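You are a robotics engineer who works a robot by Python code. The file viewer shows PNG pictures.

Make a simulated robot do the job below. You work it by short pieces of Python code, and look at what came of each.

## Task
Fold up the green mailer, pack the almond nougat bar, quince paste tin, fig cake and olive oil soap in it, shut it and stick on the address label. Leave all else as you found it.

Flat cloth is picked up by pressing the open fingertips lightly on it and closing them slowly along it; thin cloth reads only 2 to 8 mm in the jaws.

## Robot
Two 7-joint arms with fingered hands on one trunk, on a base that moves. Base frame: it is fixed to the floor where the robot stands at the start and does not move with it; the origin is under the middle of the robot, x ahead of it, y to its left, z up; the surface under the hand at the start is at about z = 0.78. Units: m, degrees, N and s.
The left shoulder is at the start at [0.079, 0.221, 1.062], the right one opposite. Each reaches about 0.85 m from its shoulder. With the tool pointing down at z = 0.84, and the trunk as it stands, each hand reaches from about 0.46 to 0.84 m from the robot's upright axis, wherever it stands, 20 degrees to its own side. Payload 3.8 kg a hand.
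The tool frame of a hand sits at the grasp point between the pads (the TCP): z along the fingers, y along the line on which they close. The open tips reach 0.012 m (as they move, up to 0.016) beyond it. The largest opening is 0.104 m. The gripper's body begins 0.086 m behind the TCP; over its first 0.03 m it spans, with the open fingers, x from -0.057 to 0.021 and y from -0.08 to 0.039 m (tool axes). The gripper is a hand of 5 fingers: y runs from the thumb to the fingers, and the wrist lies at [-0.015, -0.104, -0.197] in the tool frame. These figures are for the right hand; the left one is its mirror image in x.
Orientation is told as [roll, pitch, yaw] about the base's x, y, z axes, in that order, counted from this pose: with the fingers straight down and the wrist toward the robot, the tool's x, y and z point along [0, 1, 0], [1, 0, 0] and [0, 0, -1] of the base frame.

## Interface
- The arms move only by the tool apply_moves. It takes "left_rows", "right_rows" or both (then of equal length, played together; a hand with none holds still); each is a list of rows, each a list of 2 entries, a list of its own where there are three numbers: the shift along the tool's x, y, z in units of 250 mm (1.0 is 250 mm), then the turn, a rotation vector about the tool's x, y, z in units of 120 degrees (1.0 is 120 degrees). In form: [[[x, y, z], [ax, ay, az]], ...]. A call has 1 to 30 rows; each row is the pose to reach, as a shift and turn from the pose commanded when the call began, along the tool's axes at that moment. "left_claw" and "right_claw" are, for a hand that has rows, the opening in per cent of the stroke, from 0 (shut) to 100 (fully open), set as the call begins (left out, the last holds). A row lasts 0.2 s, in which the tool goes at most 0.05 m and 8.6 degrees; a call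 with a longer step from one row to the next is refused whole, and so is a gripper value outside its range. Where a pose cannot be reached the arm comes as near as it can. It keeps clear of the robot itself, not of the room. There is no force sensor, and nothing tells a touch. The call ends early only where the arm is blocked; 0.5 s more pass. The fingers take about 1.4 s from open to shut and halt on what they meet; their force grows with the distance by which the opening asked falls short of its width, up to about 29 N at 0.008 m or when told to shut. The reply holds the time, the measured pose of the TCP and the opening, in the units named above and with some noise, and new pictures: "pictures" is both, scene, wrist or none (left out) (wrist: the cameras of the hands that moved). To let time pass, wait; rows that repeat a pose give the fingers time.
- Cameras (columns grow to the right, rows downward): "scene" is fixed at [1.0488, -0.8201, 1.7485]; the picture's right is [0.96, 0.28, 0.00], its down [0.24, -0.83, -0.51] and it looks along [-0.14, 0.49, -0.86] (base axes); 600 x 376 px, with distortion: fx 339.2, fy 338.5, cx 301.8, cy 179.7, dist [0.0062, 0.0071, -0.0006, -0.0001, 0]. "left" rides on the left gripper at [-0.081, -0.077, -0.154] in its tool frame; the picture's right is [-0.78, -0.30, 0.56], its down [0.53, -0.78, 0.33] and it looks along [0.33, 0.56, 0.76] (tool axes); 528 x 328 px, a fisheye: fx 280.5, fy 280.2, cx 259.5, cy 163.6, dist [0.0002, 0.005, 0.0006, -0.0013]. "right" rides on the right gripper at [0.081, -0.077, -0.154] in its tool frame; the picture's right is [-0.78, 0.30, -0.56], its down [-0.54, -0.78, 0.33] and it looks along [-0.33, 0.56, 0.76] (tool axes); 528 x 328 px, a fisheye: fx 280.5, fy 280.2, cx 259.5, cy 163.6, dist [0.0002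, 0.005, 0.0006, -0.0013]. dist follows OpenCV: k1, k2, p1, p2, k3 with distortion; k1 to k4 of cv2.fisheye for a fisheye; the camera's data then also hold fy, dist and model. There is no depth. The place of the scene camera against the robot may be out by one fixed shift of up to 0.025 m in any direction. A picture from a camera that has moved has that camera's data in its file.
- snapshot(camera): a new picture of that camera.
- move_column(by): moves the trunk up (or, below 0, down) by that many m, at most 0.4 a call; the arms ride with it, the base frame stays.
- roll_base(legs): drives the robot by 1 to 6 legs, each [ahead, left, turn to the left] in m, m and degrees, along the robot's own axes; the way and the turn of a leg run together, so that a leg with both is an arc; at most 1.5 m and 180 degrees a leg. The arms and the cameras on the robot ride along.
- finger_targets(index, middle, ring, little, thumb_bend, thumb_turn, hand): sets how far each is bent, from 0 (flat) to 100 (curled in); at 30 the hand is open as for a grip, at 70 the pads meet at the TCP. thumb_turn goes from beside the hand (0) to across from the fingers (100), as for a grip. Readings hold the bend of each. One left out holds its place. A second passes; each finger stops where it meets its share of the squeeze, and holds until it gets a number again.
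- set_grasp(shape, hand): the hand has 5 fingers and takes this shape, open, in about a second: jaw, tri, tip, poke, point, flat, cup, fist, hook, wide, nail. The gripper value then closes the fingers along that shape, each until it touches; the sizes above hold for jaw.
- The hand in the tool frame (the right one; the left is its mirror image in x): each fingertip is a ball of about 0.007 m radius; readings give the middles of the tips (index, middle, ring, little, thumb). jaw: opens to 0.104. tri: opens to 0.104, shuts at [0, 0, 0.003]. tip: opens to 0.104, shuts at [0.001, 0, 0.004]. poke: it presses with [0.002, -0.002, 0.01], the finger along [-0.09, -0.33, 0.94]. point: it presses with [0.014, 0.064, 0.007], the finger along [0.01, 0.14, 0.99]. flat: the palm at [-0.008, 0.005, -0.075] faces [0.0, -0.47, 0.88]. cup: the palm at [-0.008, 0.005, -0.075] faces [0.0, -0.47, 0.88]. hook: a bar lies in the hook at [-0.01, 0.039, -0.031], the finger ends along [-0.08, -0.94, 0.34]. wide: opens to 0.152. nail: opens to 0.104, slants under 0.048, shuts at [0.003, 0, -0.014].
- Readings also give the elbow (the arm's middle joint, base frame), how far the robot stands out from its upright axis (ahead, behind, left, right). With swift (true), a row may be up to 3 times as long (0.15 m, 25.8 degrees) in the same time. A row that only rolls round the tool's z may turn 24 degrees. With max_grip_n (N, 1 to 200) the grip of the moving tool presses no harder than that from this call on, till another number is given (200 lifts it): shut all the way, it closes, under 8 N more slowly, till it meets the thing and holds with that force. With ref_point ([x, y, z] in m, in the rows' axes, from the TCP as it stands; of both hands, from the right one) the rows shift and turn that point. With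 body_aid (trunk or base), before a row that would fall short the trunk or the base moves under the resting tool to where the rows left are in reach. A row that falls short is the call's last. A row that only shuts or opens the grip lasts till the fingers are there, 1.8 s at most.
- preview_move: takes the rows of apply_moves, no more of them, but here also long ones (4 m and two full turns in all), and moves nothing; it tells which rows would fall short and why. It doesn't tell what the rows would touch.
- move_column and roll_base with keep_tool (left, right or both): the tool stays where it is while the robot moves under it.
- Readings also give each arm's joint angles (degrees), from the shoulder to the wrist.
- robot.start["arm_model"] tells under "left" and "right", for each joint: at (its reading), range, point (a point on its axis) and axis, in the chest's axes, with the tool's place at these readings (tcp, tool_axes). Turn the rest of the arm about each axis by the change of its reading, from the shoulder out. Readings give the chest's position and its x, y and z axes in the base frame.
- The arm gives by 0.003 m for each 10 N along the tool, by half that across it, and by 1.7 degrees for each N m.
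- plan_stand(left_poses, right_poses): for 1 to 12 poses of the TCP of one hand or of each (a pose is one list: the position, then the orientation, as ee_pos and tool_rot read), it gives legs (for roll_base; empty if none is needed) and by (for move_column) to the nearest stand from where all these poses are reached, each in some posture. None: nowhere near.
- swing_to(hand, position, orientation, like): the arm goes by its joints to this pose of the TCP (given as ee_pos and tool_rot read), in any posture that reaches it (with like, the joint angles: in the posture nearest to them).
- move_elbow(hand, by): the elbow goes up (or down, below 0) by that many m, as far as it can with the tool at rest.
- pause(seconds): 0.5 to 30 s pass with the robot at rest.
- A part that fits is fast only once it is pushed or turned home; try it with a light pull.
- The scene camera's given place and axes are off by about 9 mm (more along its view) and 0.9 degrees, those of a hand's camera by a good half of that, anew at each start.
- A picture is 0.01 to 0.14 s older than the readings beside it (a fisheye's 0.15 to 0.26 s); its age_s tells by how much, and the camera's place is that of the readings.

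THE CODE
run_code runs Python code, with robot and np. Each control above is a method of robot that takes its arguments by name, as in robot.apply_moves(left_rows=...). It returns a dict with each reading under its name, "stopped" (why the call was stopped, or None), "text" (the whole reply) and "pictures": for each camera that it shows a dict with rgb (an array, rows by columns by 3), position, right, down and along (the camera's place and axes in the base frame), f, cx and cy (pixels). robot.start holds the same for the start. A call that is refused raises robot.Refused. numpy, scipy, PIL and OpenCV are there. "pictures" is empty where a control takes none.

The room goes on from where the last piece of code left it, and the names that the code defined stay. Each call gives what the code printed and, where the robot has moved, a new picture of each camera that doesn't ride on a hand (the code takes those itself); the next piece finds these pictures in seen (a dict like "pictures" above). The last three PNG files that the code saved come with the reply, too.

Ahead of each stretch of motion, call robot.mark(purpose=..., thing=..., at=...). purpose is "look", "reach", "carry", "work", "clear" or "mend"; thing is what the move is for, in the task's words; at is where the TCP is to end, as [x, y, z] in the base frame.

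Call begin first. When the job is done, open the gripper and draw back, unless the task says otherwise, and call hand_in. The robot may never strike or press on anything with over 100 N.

Request:
begin()

```text
The code runs in /workdir/runs/start0.
time_s: 0.0
left_ee_pos: [0.575, 0.1574, 0.989]
left_tool_rot: [0.0, 0.0, 0.0]
left_grip_width: 0.1036
left_shape: jaw
left_bend: [30.0, 30.0, 30.0, 30.0, 30.0, 97.0]
left_fingertips: [[-0.0053, 0.0583, 0.0037], [0.0104, 0.0596, 0.0041], [0.0281, 0.0605, 0.0], [0.0428, 0.0568, -0.0193], [0.0, -0.0592, 0.0016]]
left_joint angles: [70.3, 22.3, -24.0, 108.0, 30.5, -114.7, 31.6]
left_elbow: [0.321, 0.3202, 0.9292]
right_ee_pos: [0.4848, -0.3367, 0.9185]
right_tool_rot: [0.0, 0.1, -0.1]
right_grip_width: 0.1038
right_shape: jaw
right_bend: [30.0, 30.0, 30.0, 30.0, 30.0, 97.0]
right_fingertips: [[0.0065, 0.0578, 0.0028], [-0.0116, 0.0587, 0.0041], [-0.0278, 0.0594, -0.0001], [-0.0431, 0.058, -0.0193], [0.0002, -0.0594, 0.0016]]
right_joint angles: [30.4, 103.1, -11.8, 126.7, 79.8, -56.5, 40.9]
right_elbow: [0.0897, -0.5088, 1.1269]
trunk travel left (down, up): [-0.15, 0.306]
robot x, y, heading: [-0.0009, 0.002, 0.2]
stands out: [0.651, 0.316, 0.392, 0.581]
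chest position: [0.0408, 0.0003, 1.0722]
chest axes: [[0.97, 0.0, -0.243], [0.0, 1.0, 0.0001], [0.243, -0.0001, 0.97]]
at 0 s; pictures: scene
```

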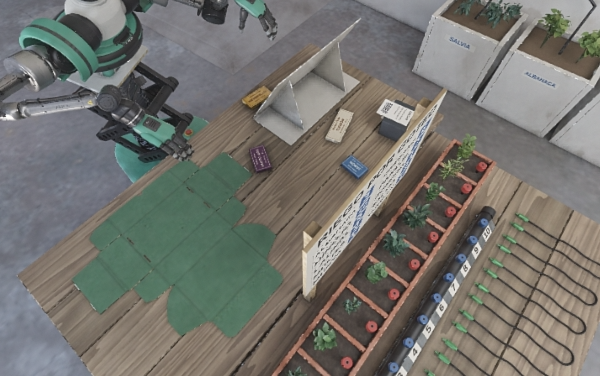

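```python
import numpy as np, cv2
from PIL import Image
print(robot.start.keys())
print(robot.start['text'])
print(robot.start['arm_model'])
P={}
for c in ['scene','left','right']:
    r=robot.snapshot(camera=c)
    P[c]=r['pictures'][c]
    print({k:v for k,v in P[c].items() if k!='rgb'})
def save(img,name,s=3,crop=None):
    if crop is not None:
        x0,y0,x1,y1=crop; img=img[y0:y1,x0:x1]
    Image.fromarray(cv2.resize(img,None,fx=s,fy=s,interpolation=cv2.INTER_CUBIC)).save(name)
for c in P: save(P[c]['rgb'],c+'.png',3)
```

```text
dict_keys(['stopped', 'text', 'time_s', 'left_ee_pos', 'left_tool_rot', 'left_grip_width', 'left_shape', 'left_bend', 'left_fingertips', 'left_joint angles', 'left_elbow', 'right_ee_pos', 'right_tool_rot', 'right_grip_width', 'right_shape', 'right_bend', 'right_fingertips', 'right_joint angles', 'right_elbow', 'trunk travel left (down, up)', 'robot x, y, heading', 'stands out', 'chest position', 'chest axes', 'pictures', 'arm_model'])
time_s: 0.0
left_ee_pos: [0.575, 0.1574, 0.989]
left_tool_rot: [0.0, 0.0, 0.0]
left_grip_width: 0.1036
left_shape: jaw
left_bend: [30.0, 30.0, 30.0, 30.0, 30.0, 97.0]
left_fingertips: [[-0.0053, 0.0583, 0.0037], [0.0104, 0.0596, 0.0041], [0.0281, 0.0605, 0.0], [0.0428, 0.0568, -0.0193], [0.0, -0.0592, 0.0016]]
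left_joint angles: [70.3, 22.3, -24.0, 108.0, 30.5, -114.7, 31.6]
left_elbow: [0.321, 0.3202, 0.9292]
right_ee_pos: [0.4848, -0.3367, 0.9185]
right_tool_rot: [0.0, 0.1, -0.1]
right_grip_width: 0.1038
right_shape: jaw
right_bend: [30.0, 30.0, 30.0, 30.0, 30.0, 97.0]
right_fingertips: [[0.0065, 0.0578, 0.0028], [-0.0116, 0.0587, 0.0041], [-0.0278, 0.0594, -0.0001], [-0.0431, 0.058, -0.0193], [0.0002, -0.0594, 0.0016]]
right_joint angles: [30.4, 103.1, -11.8, 126.7, 79.8, -56.5, 40.9]
right_elbow: [0.0897, -0.5088, 1.1269]
trunk travel left (down, up): [-0.15, 0.306]
robot x, y, heading: [-0.0009, 0.002, 0.2]
stands out: [0.651, 0.316, 0.392, 0.581]
chest position: [0.0408, 0.0003, 1.0722]
chest axes: [[0.97, 0.0, -0.243], [0.0, 1.0, 0.0001], [0.243, -0.0001, 0.97]]
{'left': {'at': [70.34, 22.32, -24.03, 107.97, 30.55, -114.68, 31.55], 'range': [[-66.0, 170.0], [-23.0, 147.0], [-147.0, 147.0], [2.0, 144.0], [-164.0, 164.0], [-115.0, 115.0], [-172.0, 172.0]], 'point': [[0.0396, 0.1521, 0.0002], [0.0396, 0.2212, 0.0002], [0.116, 0.2544, -0.0271], [0.3075, 0.3209, -0.0667], [0.3531, 0.2783, 0.0227], [0.3892, 0.1722, 0.2155], [0.432, 0.1722, 0.181]], 'axis': [[0.0, -1.0, 0.0001], [0.3361, 0.0, 0.9418], [-0.8712, -0.3798, 0.311], [0.1898, -0.8449, -0.5001], [-0.1619, 0.4754, -0.8647], [-0.3288, -0.8522, -0.407], [-0.7779, -0.0001, 0.6284]], 'slides': [False, False, False, False, False, False, False], 'tcp': [0.5384, 0.1573, 0.0496], 'tool_axes': [[-0.0001, 1.0, 0.0], [0.97, 0.0001, 0.243], [0.243, 0.0, -0.97]]}, 'right': {'at': [30.41, 103.07, -11.79, 126.75, 79.76, -56.49, 40.86], 'range': [[-66.0, 170.0], [-23.0, 147.0], [-147.0, 147.0], [2.0, 144.0], [-164.0, 164.0], [-115.0, 115.0], [-172.0, 172.0]], 'point': [[0.0396, -0.152, 0.0002], [0.0396, -0.221, 0.0002], [0.0296, -0.3064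, 0.0173], [0.0341, -0.5069, 0.0668], [0.1348, -0.4735, 0.0921], [0.319, -0.3518, 0.124], [0.3617, -0.3518, 0.0894]], 'axis': [[0.0, -1.0, 0.0001], [-0.8623, 0.0, -0.5064], [-0.1145, -0.9741, 0.195], [-0.3067, 0.2214, 0.9257], [0.8257, 0.5458, 0.143], [0.4115, -0.756, 0.5091], [0.7776, -0.0001, -0.6287]], 'slides': [False, False, False, False, False, False, False], 'tcp': [0.4681, -0.3368, -0.042], 'tool_axes': [[-0.0003, 1.0, -0.0005], [0.9701, 0.0004, 0.2427], [0.2427, -0.0004, -0.9701]]}}
{'position': array([ 1.0488, -0.8201,  1.7485]), 'right': array([0.9604, 0.2786, 0.    ]), 'down': array([ 0.2397, -0.8262, -0.5098]), 'along': array([-0.142 ,  0.4896, -0.8603]), 'f': 339.2, 'cx': 301.8, 'cy': 179.7, 'fy': 338.5, 'dist': array([ 0.0062,  0.0071, -0.0006, -0.0001,  0.    ]), 'model': 'radial', 'age_s': 0.059}
{'position': array([0.4959, 0.0758, 1.1439]), 'right': array([-0.2967, -0.7758, -0.5569]), 'down': array([-0.7768,  0.5353, -0.3318]), 'along': array([ 0.5554,  0.3342, -0.7614]), 'f': 280.5, 'cx': 259.5, 'cy': 163.6, 'fy': 280.2, 'dist': array([ 0.0002,  0.005 ,  0.0006, -0.0013]), 'model': 'fisheye', 'age_s': 0.189}
{'position': array([ 0.408 , -0.2545,  1.0693]), 'right': array([ 0.2966, -0.7759,  0.5567]), 'down': array([-0.7762, -0.5355, -0.3328]), 'along': array([ 0.5563, -0.3335, -0.7611]), 'f': 280.5, 'cx': 259.5, 'cy': 163.6, 'fy': 280.2, 'dist': array([ 0.0002,  0.005 ,  0.0006, -0.0013]), 'model': 'fisheye', 'age_s': 0.242}
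at 0 s; pictures: scene.png, left.png, right.png
```

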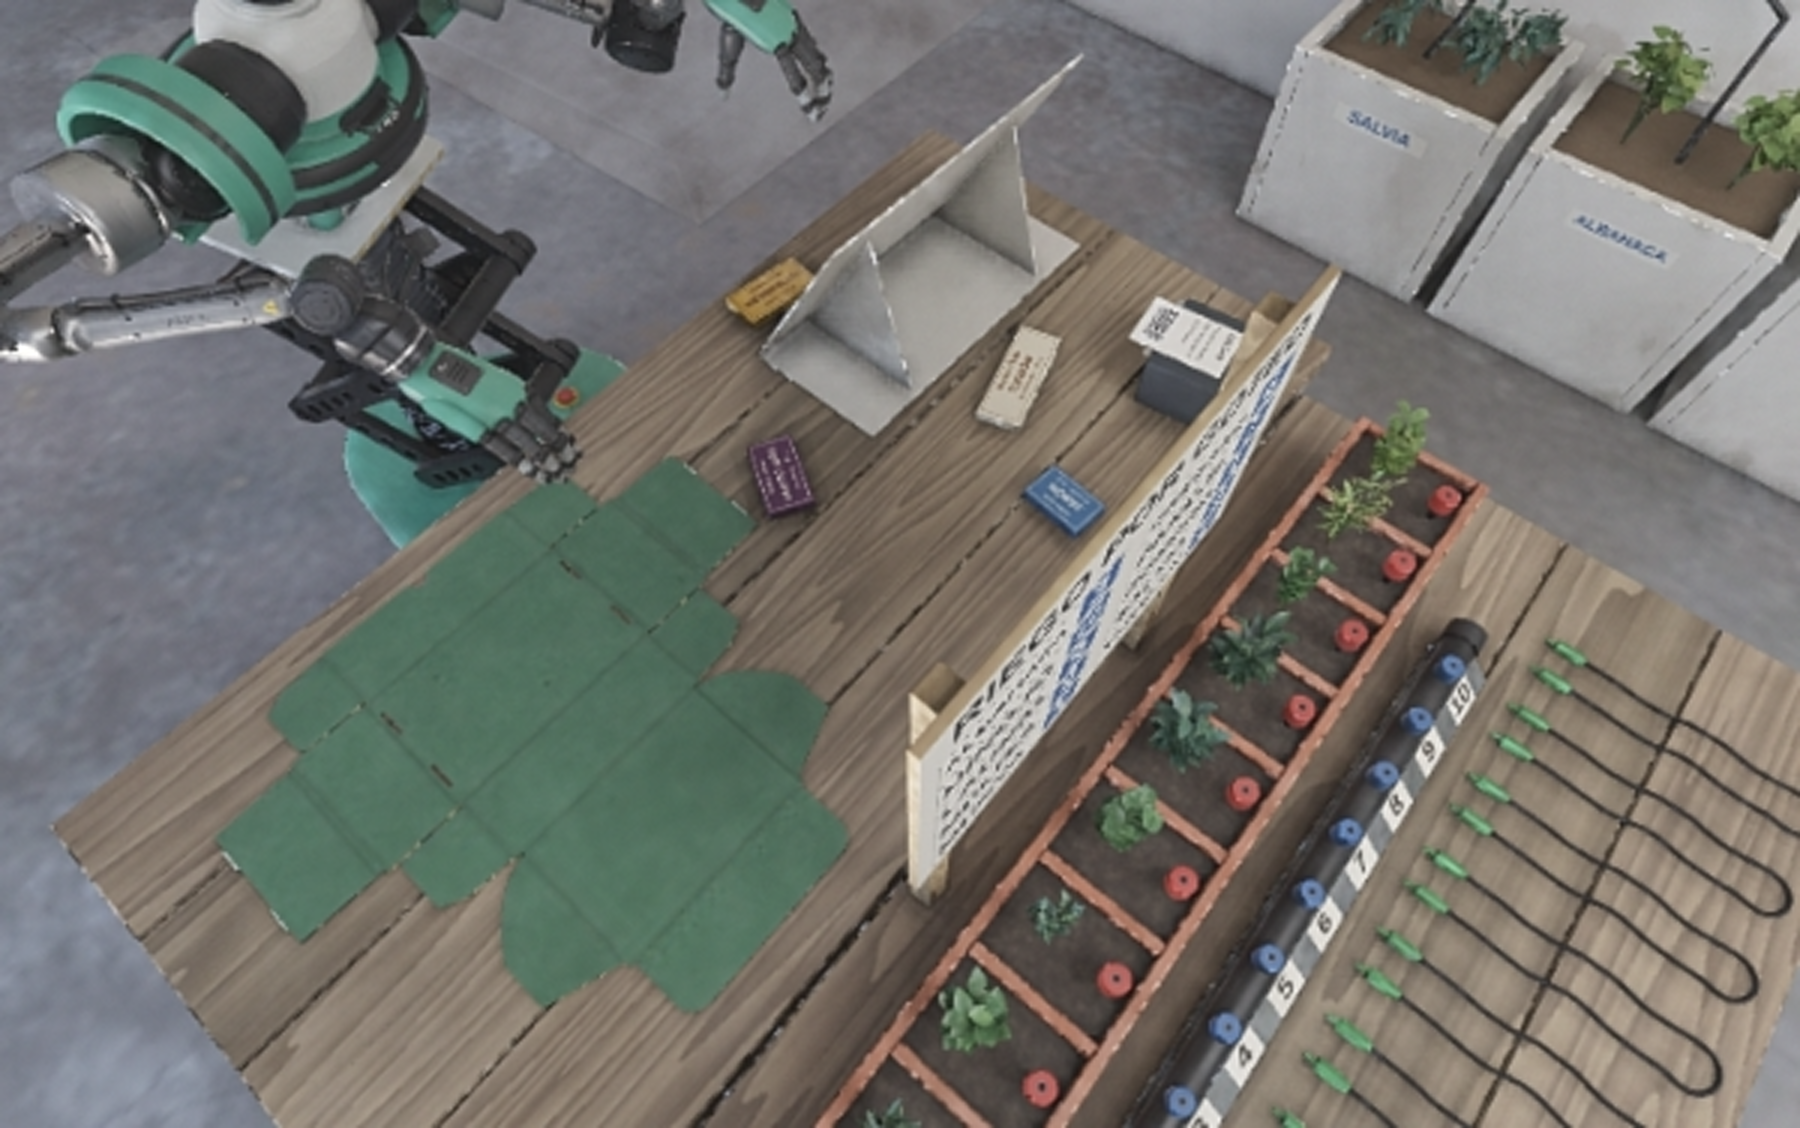

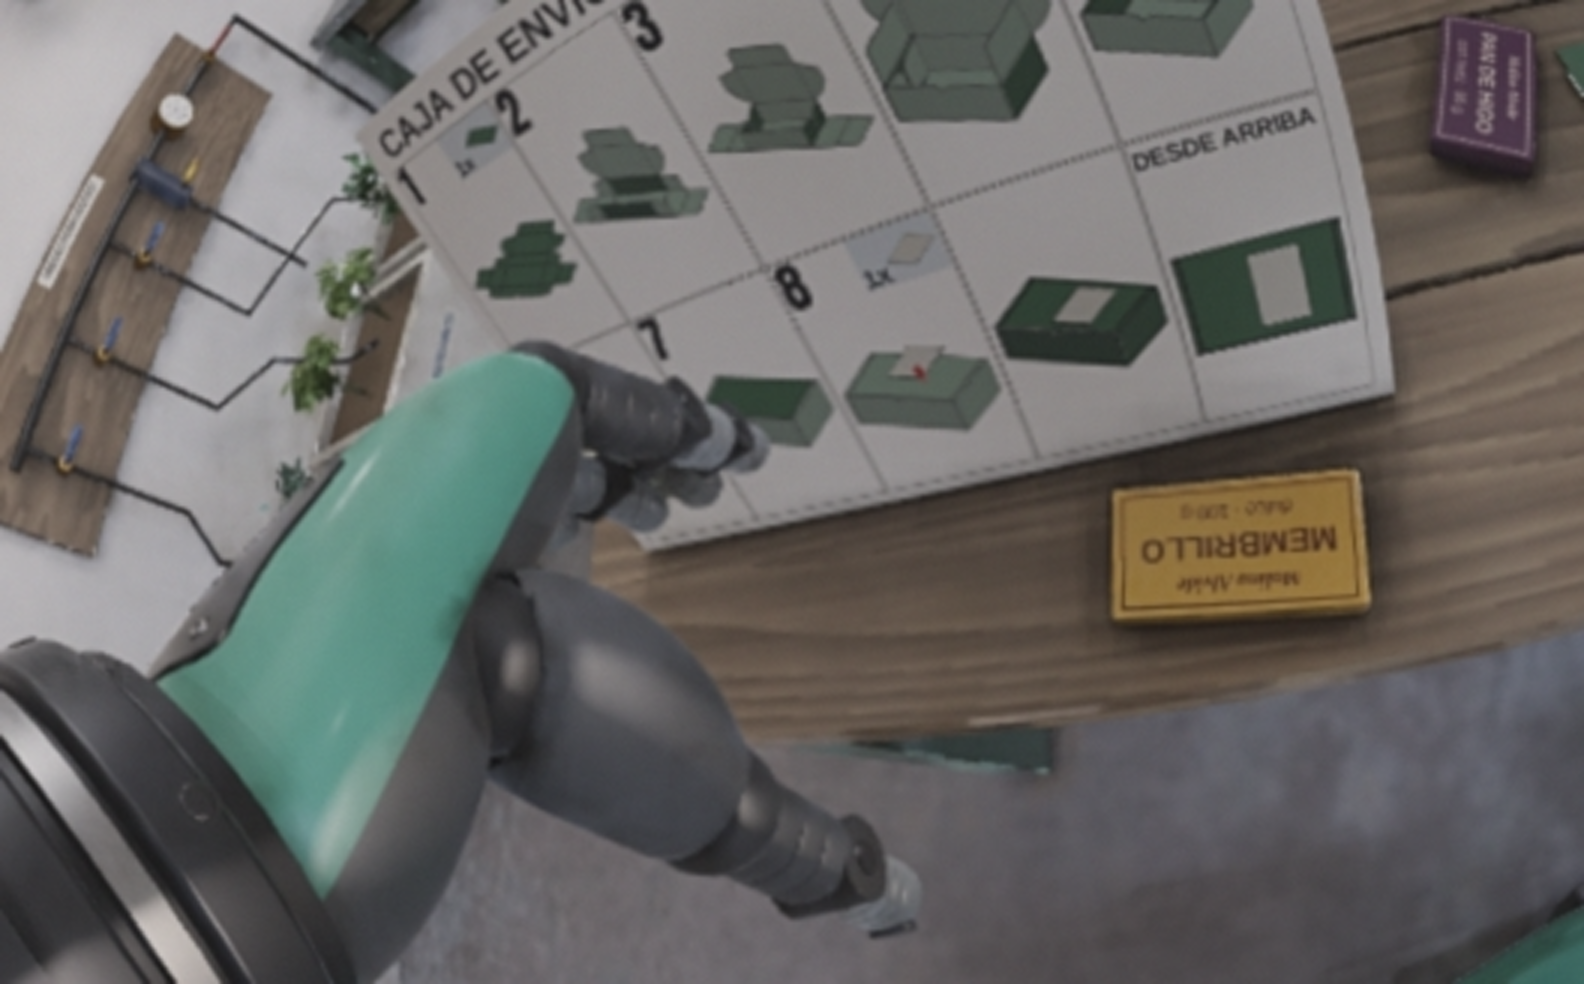

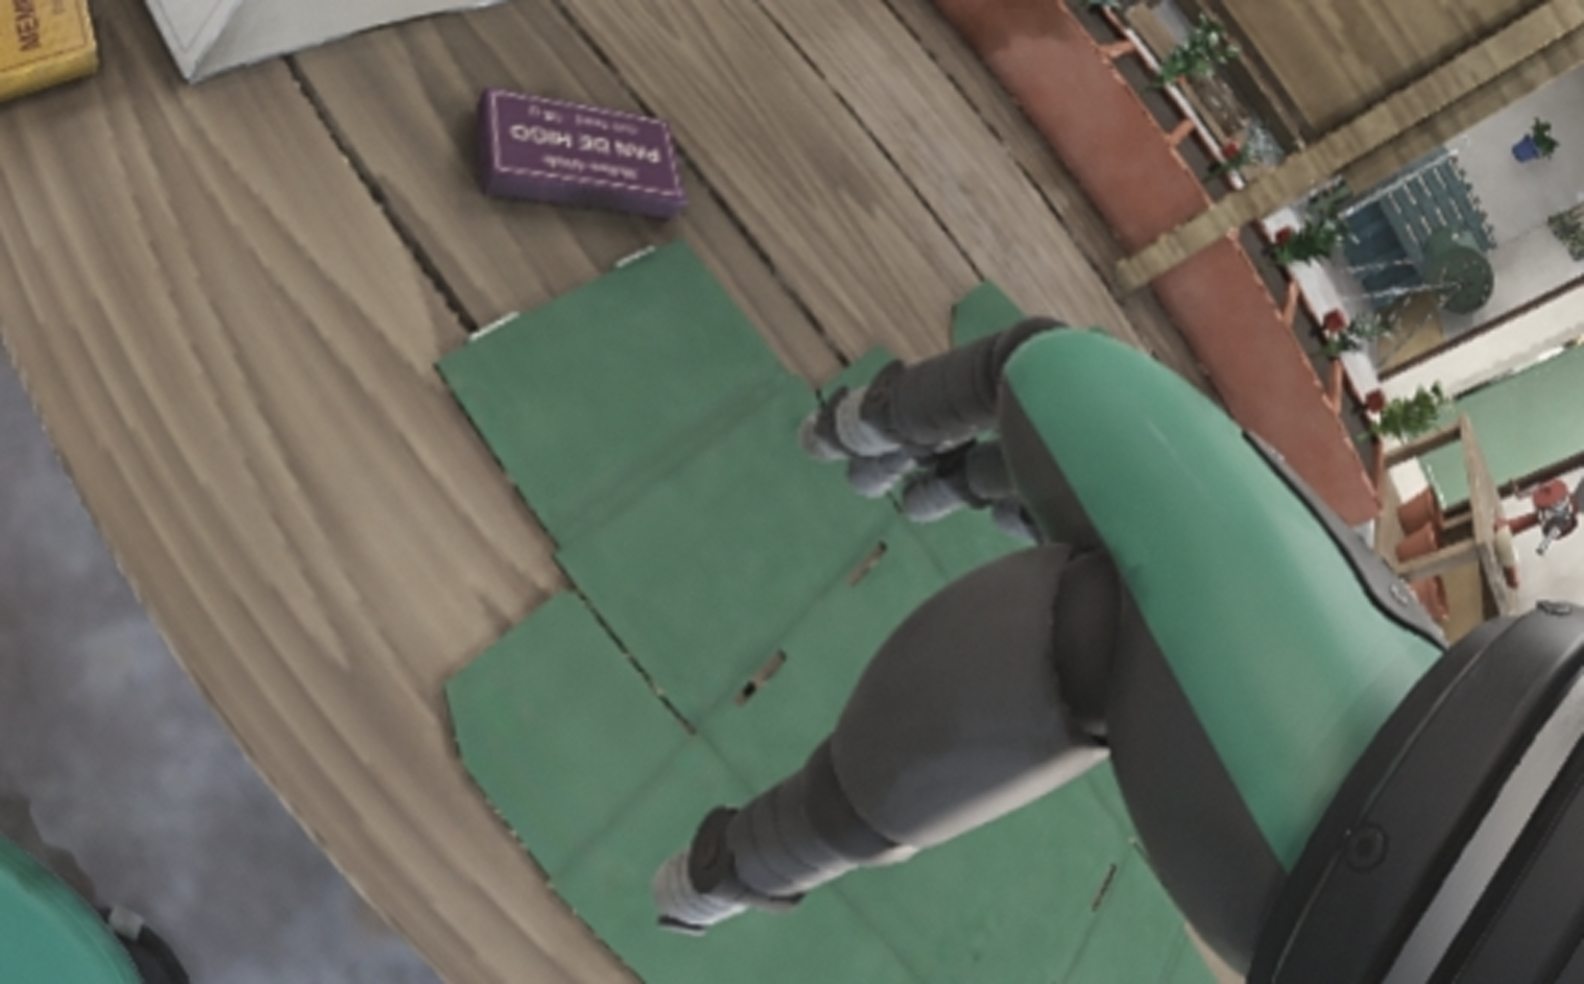

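```python
def proj(cam,X):
    X=np.atleast_2d(np.asarray(X,float))
    R=np.array([cam['right'],cam['down'],cam['along']])
    Xc=(X-cam['position'])@R.T
    d=cam['dist']
    if cam['model']=='fisheye':
        r=np.hypot(Xc[:,0],Xc[:,1]); th=np.arctan2(r,Xc[:,2])
        td=th*(1+d[0]*th**2+d[1]*th**4+d[2]*th**6+d[3]*th**8)
        s=td/np.maximum(r,1e-9)
        x=Xc[:,0]*s;y=Xc[:,1]*s
    else:
        x=Xc[:,0]/Xc[:,2];y=Xc[:,1]/Xc[:,2]
        r2=x*x+y*y
        k=1+d[0]*r2+d[1]*r2**2+d[4]*r2**3
        x,y=x*k+2*d[2]*x*y+d[3]*(r2+2*x*x), y*k+d[2]*(r2+2*y*y)+2*d[3]*x*y
    return np.stack([cam['f']*x+cam['cx'],cam['fy']*y+cam['cy']],1)
def ray(cam,uv):
    uv=np.atleast_2d(np.asarray(uv,float))
    K=np.array([[cam['f'],0,cam['cx']],[0,cam['fy'],cam['cy']],[0,0,1]])
    if cam['model']=='fisheye':
        x=(uv[:,0]-cam['cx'])/cam['f'];y=(uv[:,1]-cam['cy'])/cam['fy']
        td=np.hypot(x,y);th=td.copy();d=cam['dist']
        for _ in range(10):
            th=td/(1+d[0]*th**2+d[1]*th**4+d[2]*th**6+d[3]*th**8)
        s=np.sin(th)/np.maximum(td,1e-9)
        v=np.stack([x*s,y*s,np.cos(th)],1)
    else:
        p=cv2.undistortPoints(uv.reshape(-1,1,2),K,cam['dist']).reshape(-1,2)
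        v=np.c_[p,np.ones(len(p))]; v/=np.linalg.norm(v,axis=1)[:,None]
    R=np.array([cam['right'],cam['down'],cam['along']])
    return v@R
def onz(cam,uv,z=0.78):
    v=ray(cam,uv); t=(z-cam['position'][2])/v[:,2]
    return cam['position']+v*t[:,None]
def tri(obs):
    A=np.zeros((3,3));b=np.zeros(3)
    for cam,uv in obs:
        v=ray(cam,uv)[0];M=np.eye(3)-np.outer(v,v);A+=M;b+=M@cam['position']
    X=np.linalg.solve(A,b)
    return X,[np.round(proj(c,X)[0]-uv,1) for c,uv in obs]
def topview(cam,xr,yr,z=0.78,res=0.0006,grid=0.05,name=None):
    # picture: up = +x, left = +y
    xs=np.arange(xr[1],xr[0],-res); ys=np.arange(yr[1],yr[0],-res)
    Y,X=np.meshgrid(ys,xs)
    uv=proj(cam,np.c_[X.ravel(),Y.ravel(),np.full(X.size,z)]).reshape(X.shape+(2,)).astype(np.float32)
    im=cv2.remap(cam['rgb'],uv[...,0],uv[...,1],cv2.INTER_CUBIC)
    im=np.ascontiguousarray(im)
    if grid:
        for gx in np.arange(np.ceil(xr[0]/grid)*grid,xr[1],grid):
            r=int((xr[1]-gx)/res); cv2.putText(im,'%.2f'%gx,(2,r),0,0.45,(255,255,0),1)
            for gy in np.arange(np.ceil(yr[0]/grid)*grid,yr[1],grid):
                c=int((yr[1]-gy)/res); cv2.drawMarker(im,(c,r),(255,255,0),cv2.MARKER_CROSS,7,1)
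        for gy in np.arange(np.ceil(yr[0]/grid)*grid,yr[1],grid):
            c=int((yr[1]-gy)/res); cv2.putText(im,'%.2f'%gy,(c-15,12),0,0.45,(255,255,0),1)
    if name: Image.fromarray(im).save(name)
    return im
def avg_snap(c,n=6):
    ims=[];
    for i in range(n):
        p=robot.snapshot(camera=c)['pictures'][c]; ims.append(p)
    q=dict(ims[-1]); q['rgb']=np.mean([p['rgb'].astype(float) for p in ims],0).round().astype(np.uint8)
    for k in ['position','right','down','along']: q[k]=np.mean([p[k] for p in ims],0)
    return q
P0={c:avg_snap(c,8) for c in ['scene','left','right']}
topview(P0['scene'],(0.3,1.0),(-0.9,0.0),name='top_s.png')
topview(P0['right'],(0.3,1.0),(-0.9,0.0),name='top_r.png')
topview(P0['scene'],(0.3,1.1),(-0.3,0.6),name='top_s2.png')
```

```text
at 0 s; pictures: top_s.png, top_r.png, top_s2.png
```

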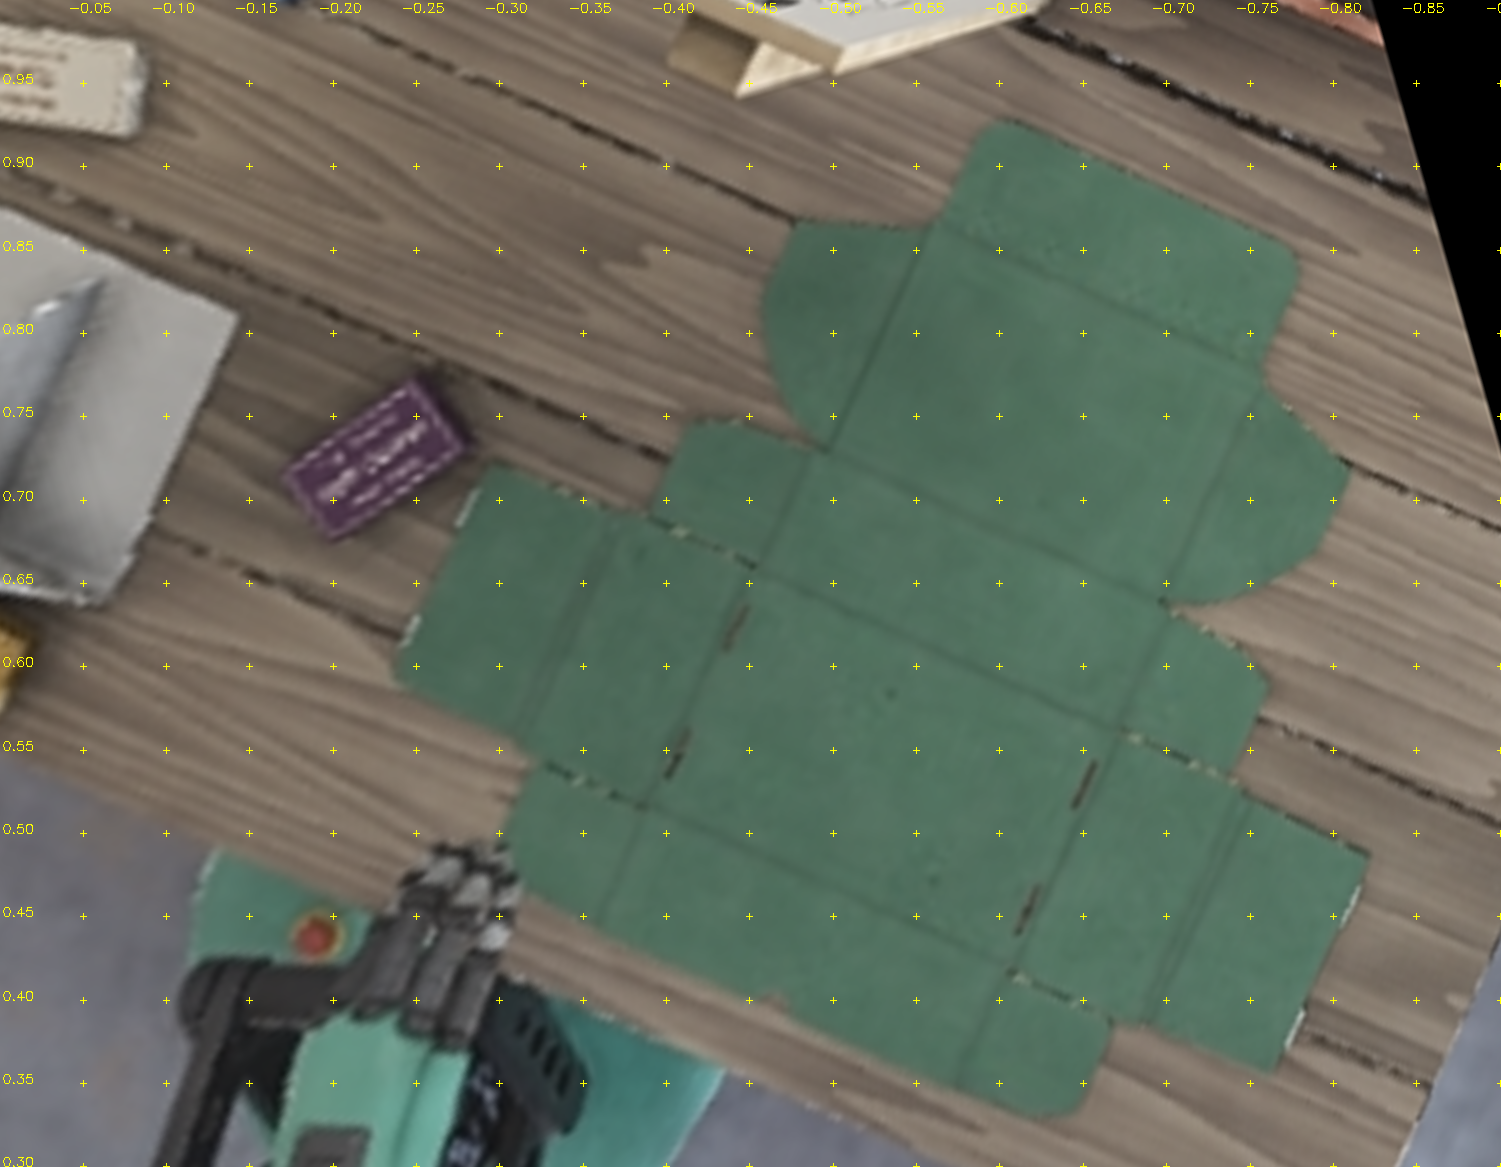

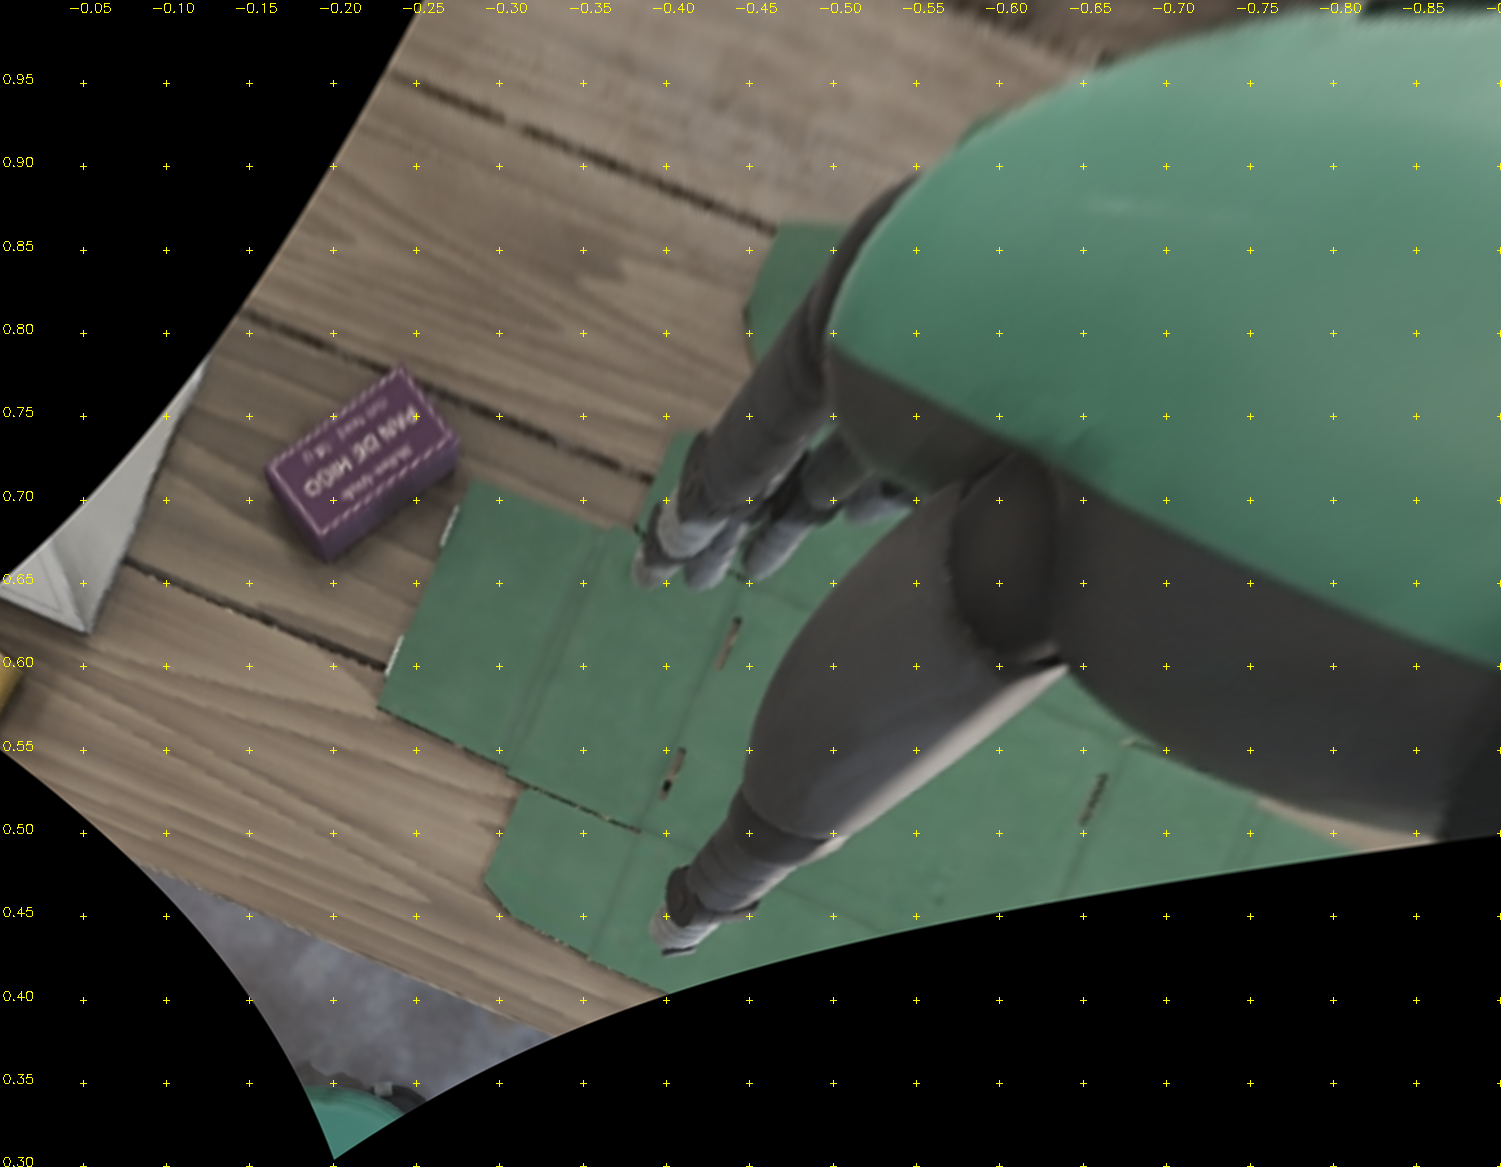

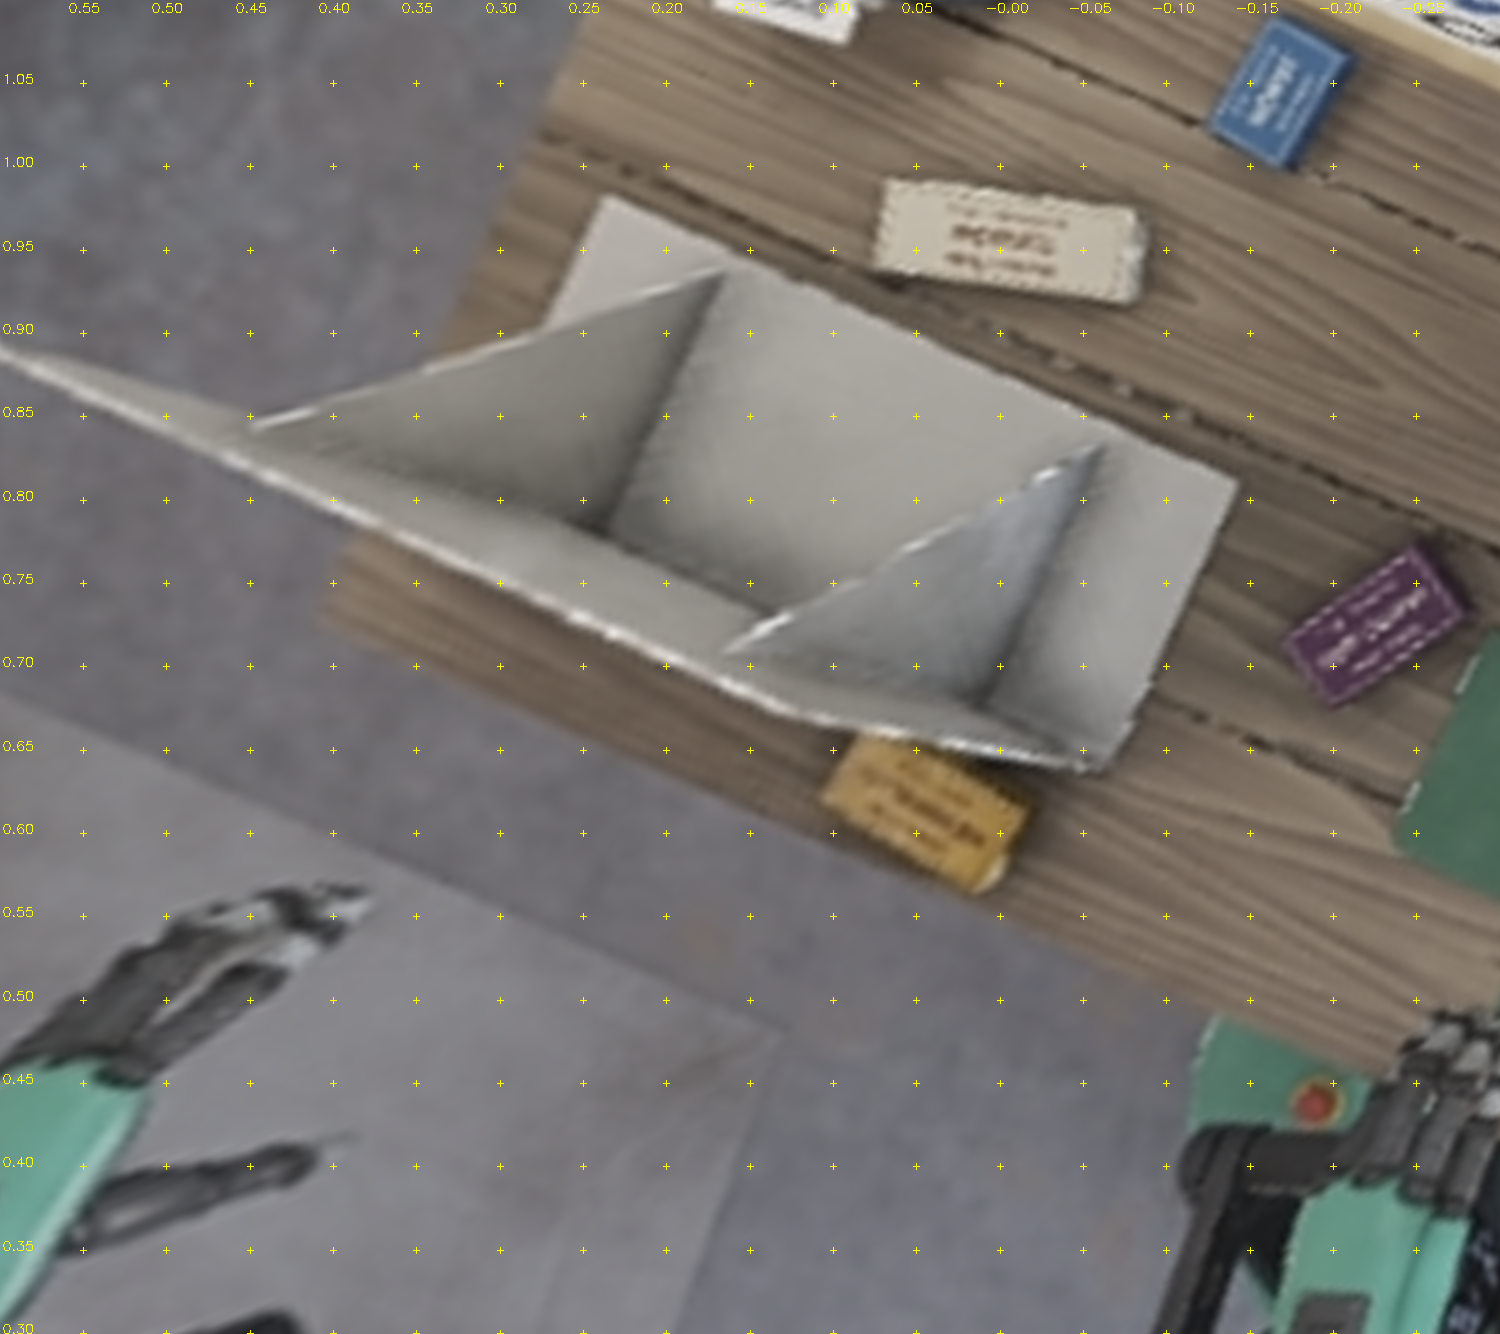

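```python
def vview(cam,look,up,fov_f,size=(1400,900),name=None):
    look=np.array(look,float); a=look-cam['position'];a/=np.linalg.norm(a)
    r=np.cross(a,up);r/=np.linalg.norm(r);d=np.cross(a,r)
    W,H=size
    u,v=np.meshgrid(np.arange(W)-W/2,np.arange(H)-H/2)
    D=a[None]*fov_f+u.reshape(-1,1)*r+v.reshape(-1,1)*d
    uv=proj(cam,cam['position']+D/fov_f).reshape(H,W,2).astype(np.float32)
    im=cv2.remap(cam['rgb'],uv[...,0],uv[...,1],cv2.INTER_CUBIC)
    if name: Image.fromarray(im).save(name)
    return im
def planeview(cam,o,ex,ey,xr,yr,res=0.0003,name=None,gain=1):
    xs=np.arange(xr[0],xr[1],res);ys=np.arange(yr[1],yr[0],-res)
    X,Y=np.meshgrid(xs,ys)
    pts=np.array(o)+X.reshape(-1,1)*np.array(ex)+Y.reshape(-1,1)*np.array(ey)
    uv=proj(cam,pts).reshape(X.shape+(2,)).astype(np.float32)
    im=cv2.remap(cam['rgb'],uv[...,0],uv[...,1],cv2.INTER_CUBIC)
    im=np.clip(im*float(gain),0,255).astype(np.uint8)
    if name: Image.fromarray(im).save(name)
    return im
L=avg_snap('left',16)
a=onz(L,[[1392/3,395/3],[648/3,548/3]]);print(a)
ex=a[0]-a[1];ex/=np.linalg.norm(ex);n=np.cross([0,0,1],ex)
t=np.radians(15)
planeview(L,a[1],ex,np.cos(t)*np.array([0,0,1])+np.sin(t)*n,(-0.03,0.45),(-0.02,0.3),name='sheet.png',gain=1.6)
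S=avg_snap('scene',16)
save(S['rgb'],'lab.png',8,(310,80,450,190))
save(S['rgb'],'blank.png',6,(60,140,300,345))
```

```text
[[ 0.61528978 -0.05492553  0.78      ]
 [ 0.78226347  0.33290689  0.78      ]]
at 0 s; pictures: sheet.png, lab.png, blank.png
```

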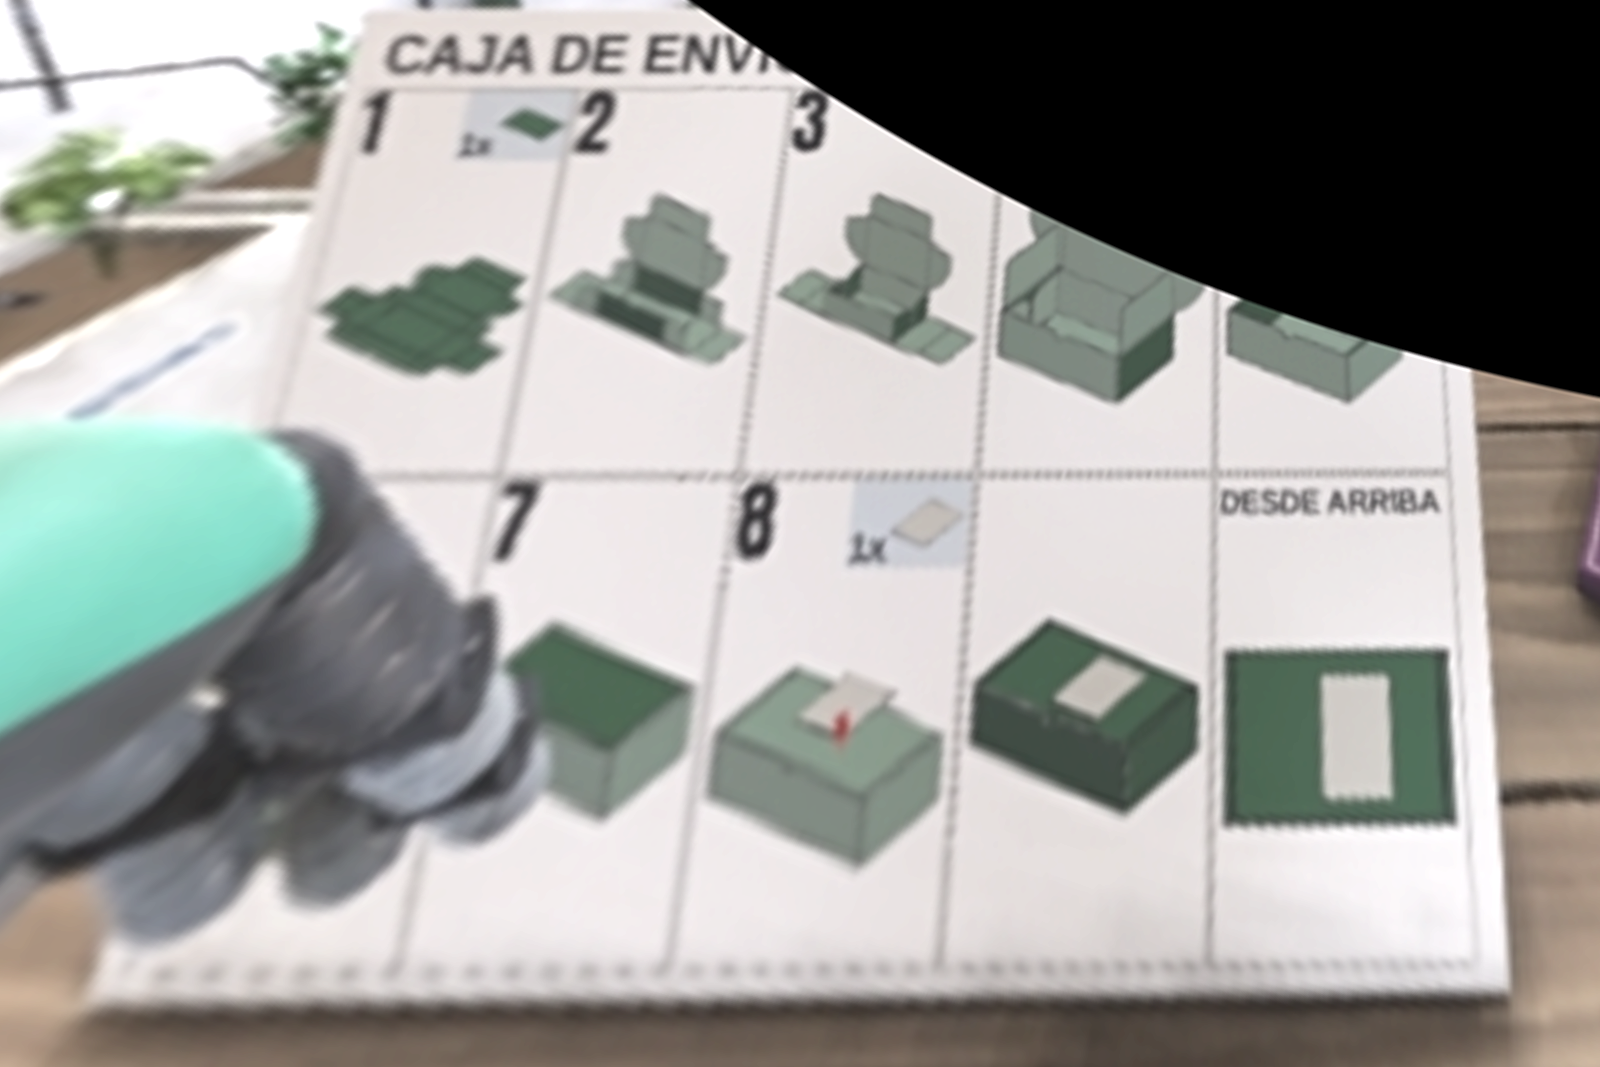

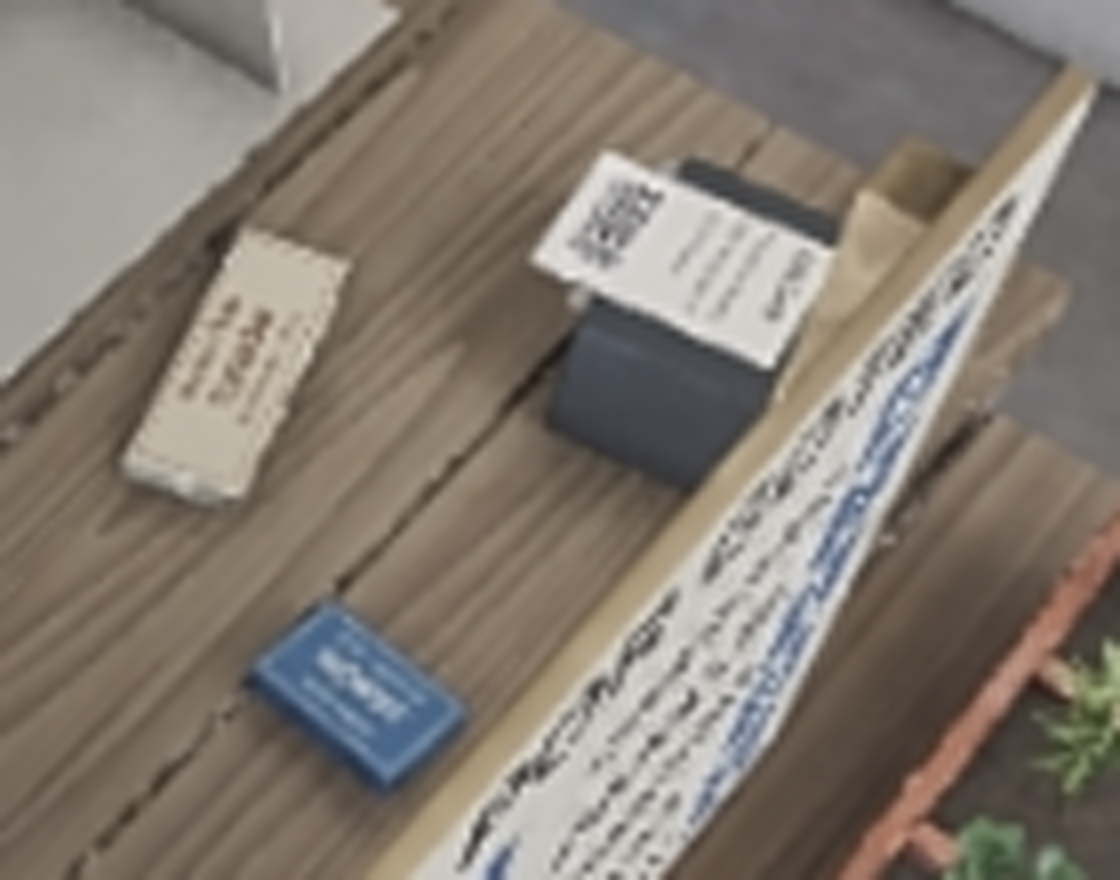

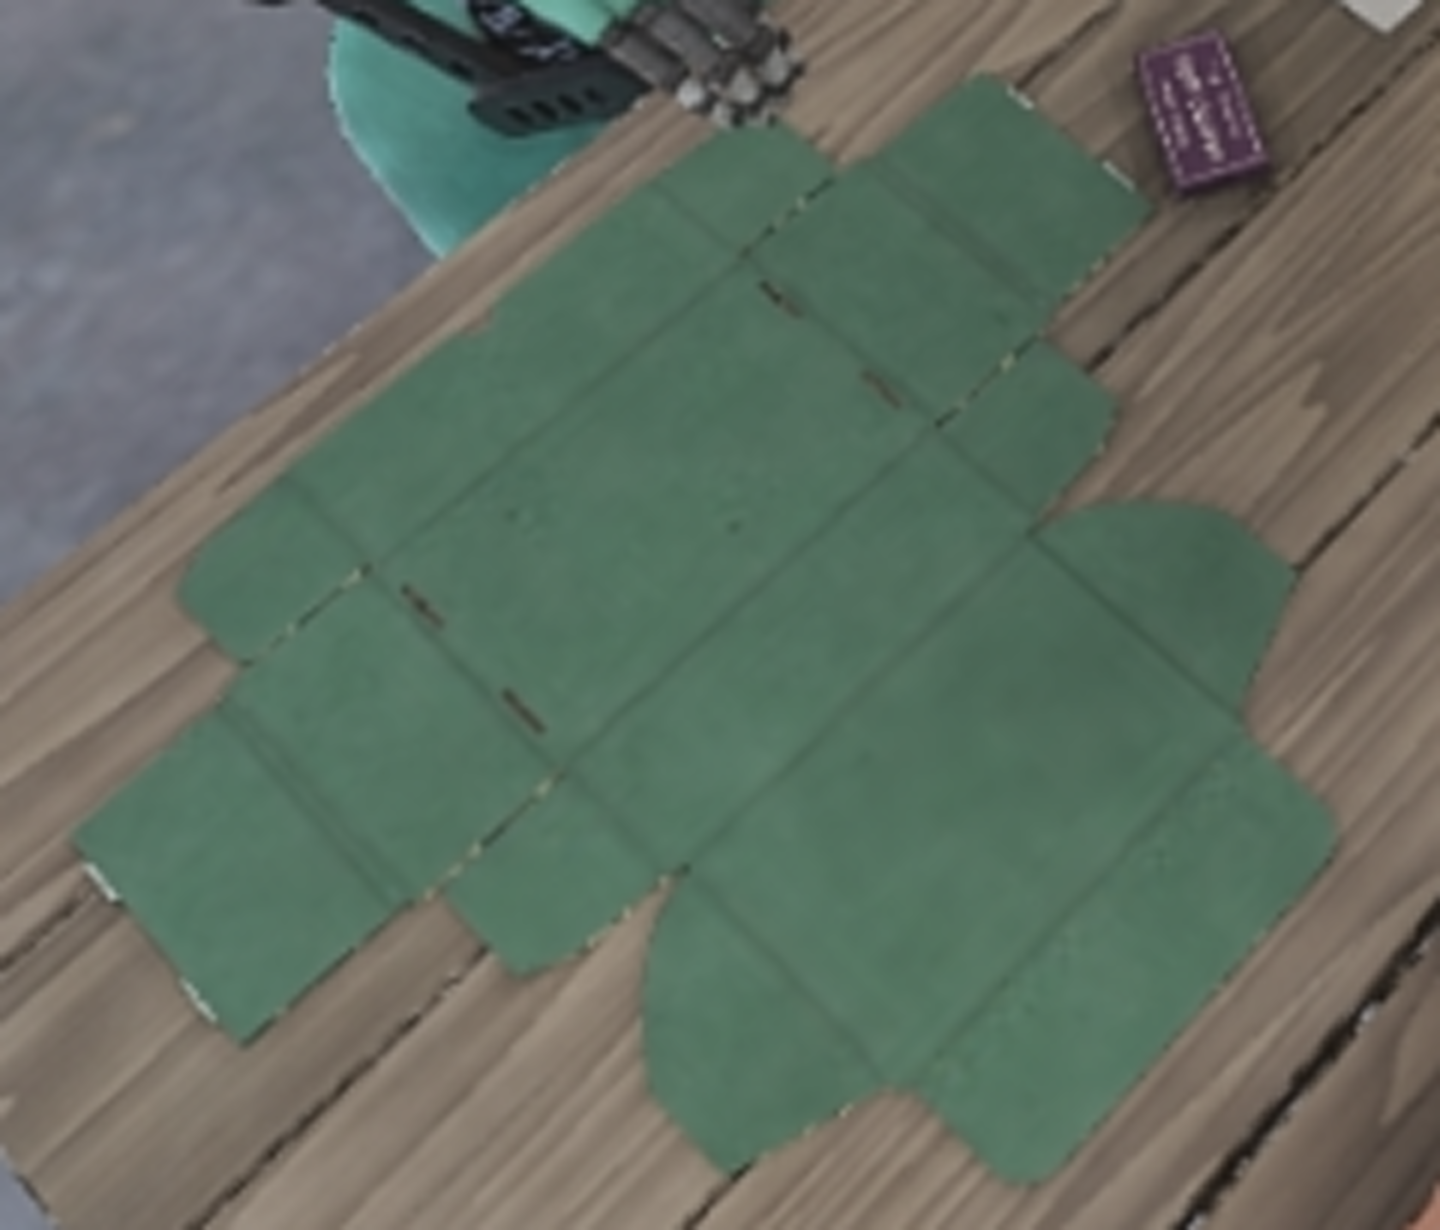

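```python
print([m for m in dir(robot) if not m.startswith('_')])
R0=avg_snap('right',16)
save(R0['rgb'],'a.png',7,(190,80,400,328))
save(S['rgb'],'b.png',9,(60,0,300,170))
save(R0['rgb'],'c.png',7,(130,60,320,300))
```

```text
['Refused', 'start']
at 0 s; pictures: a.png, c.png
```

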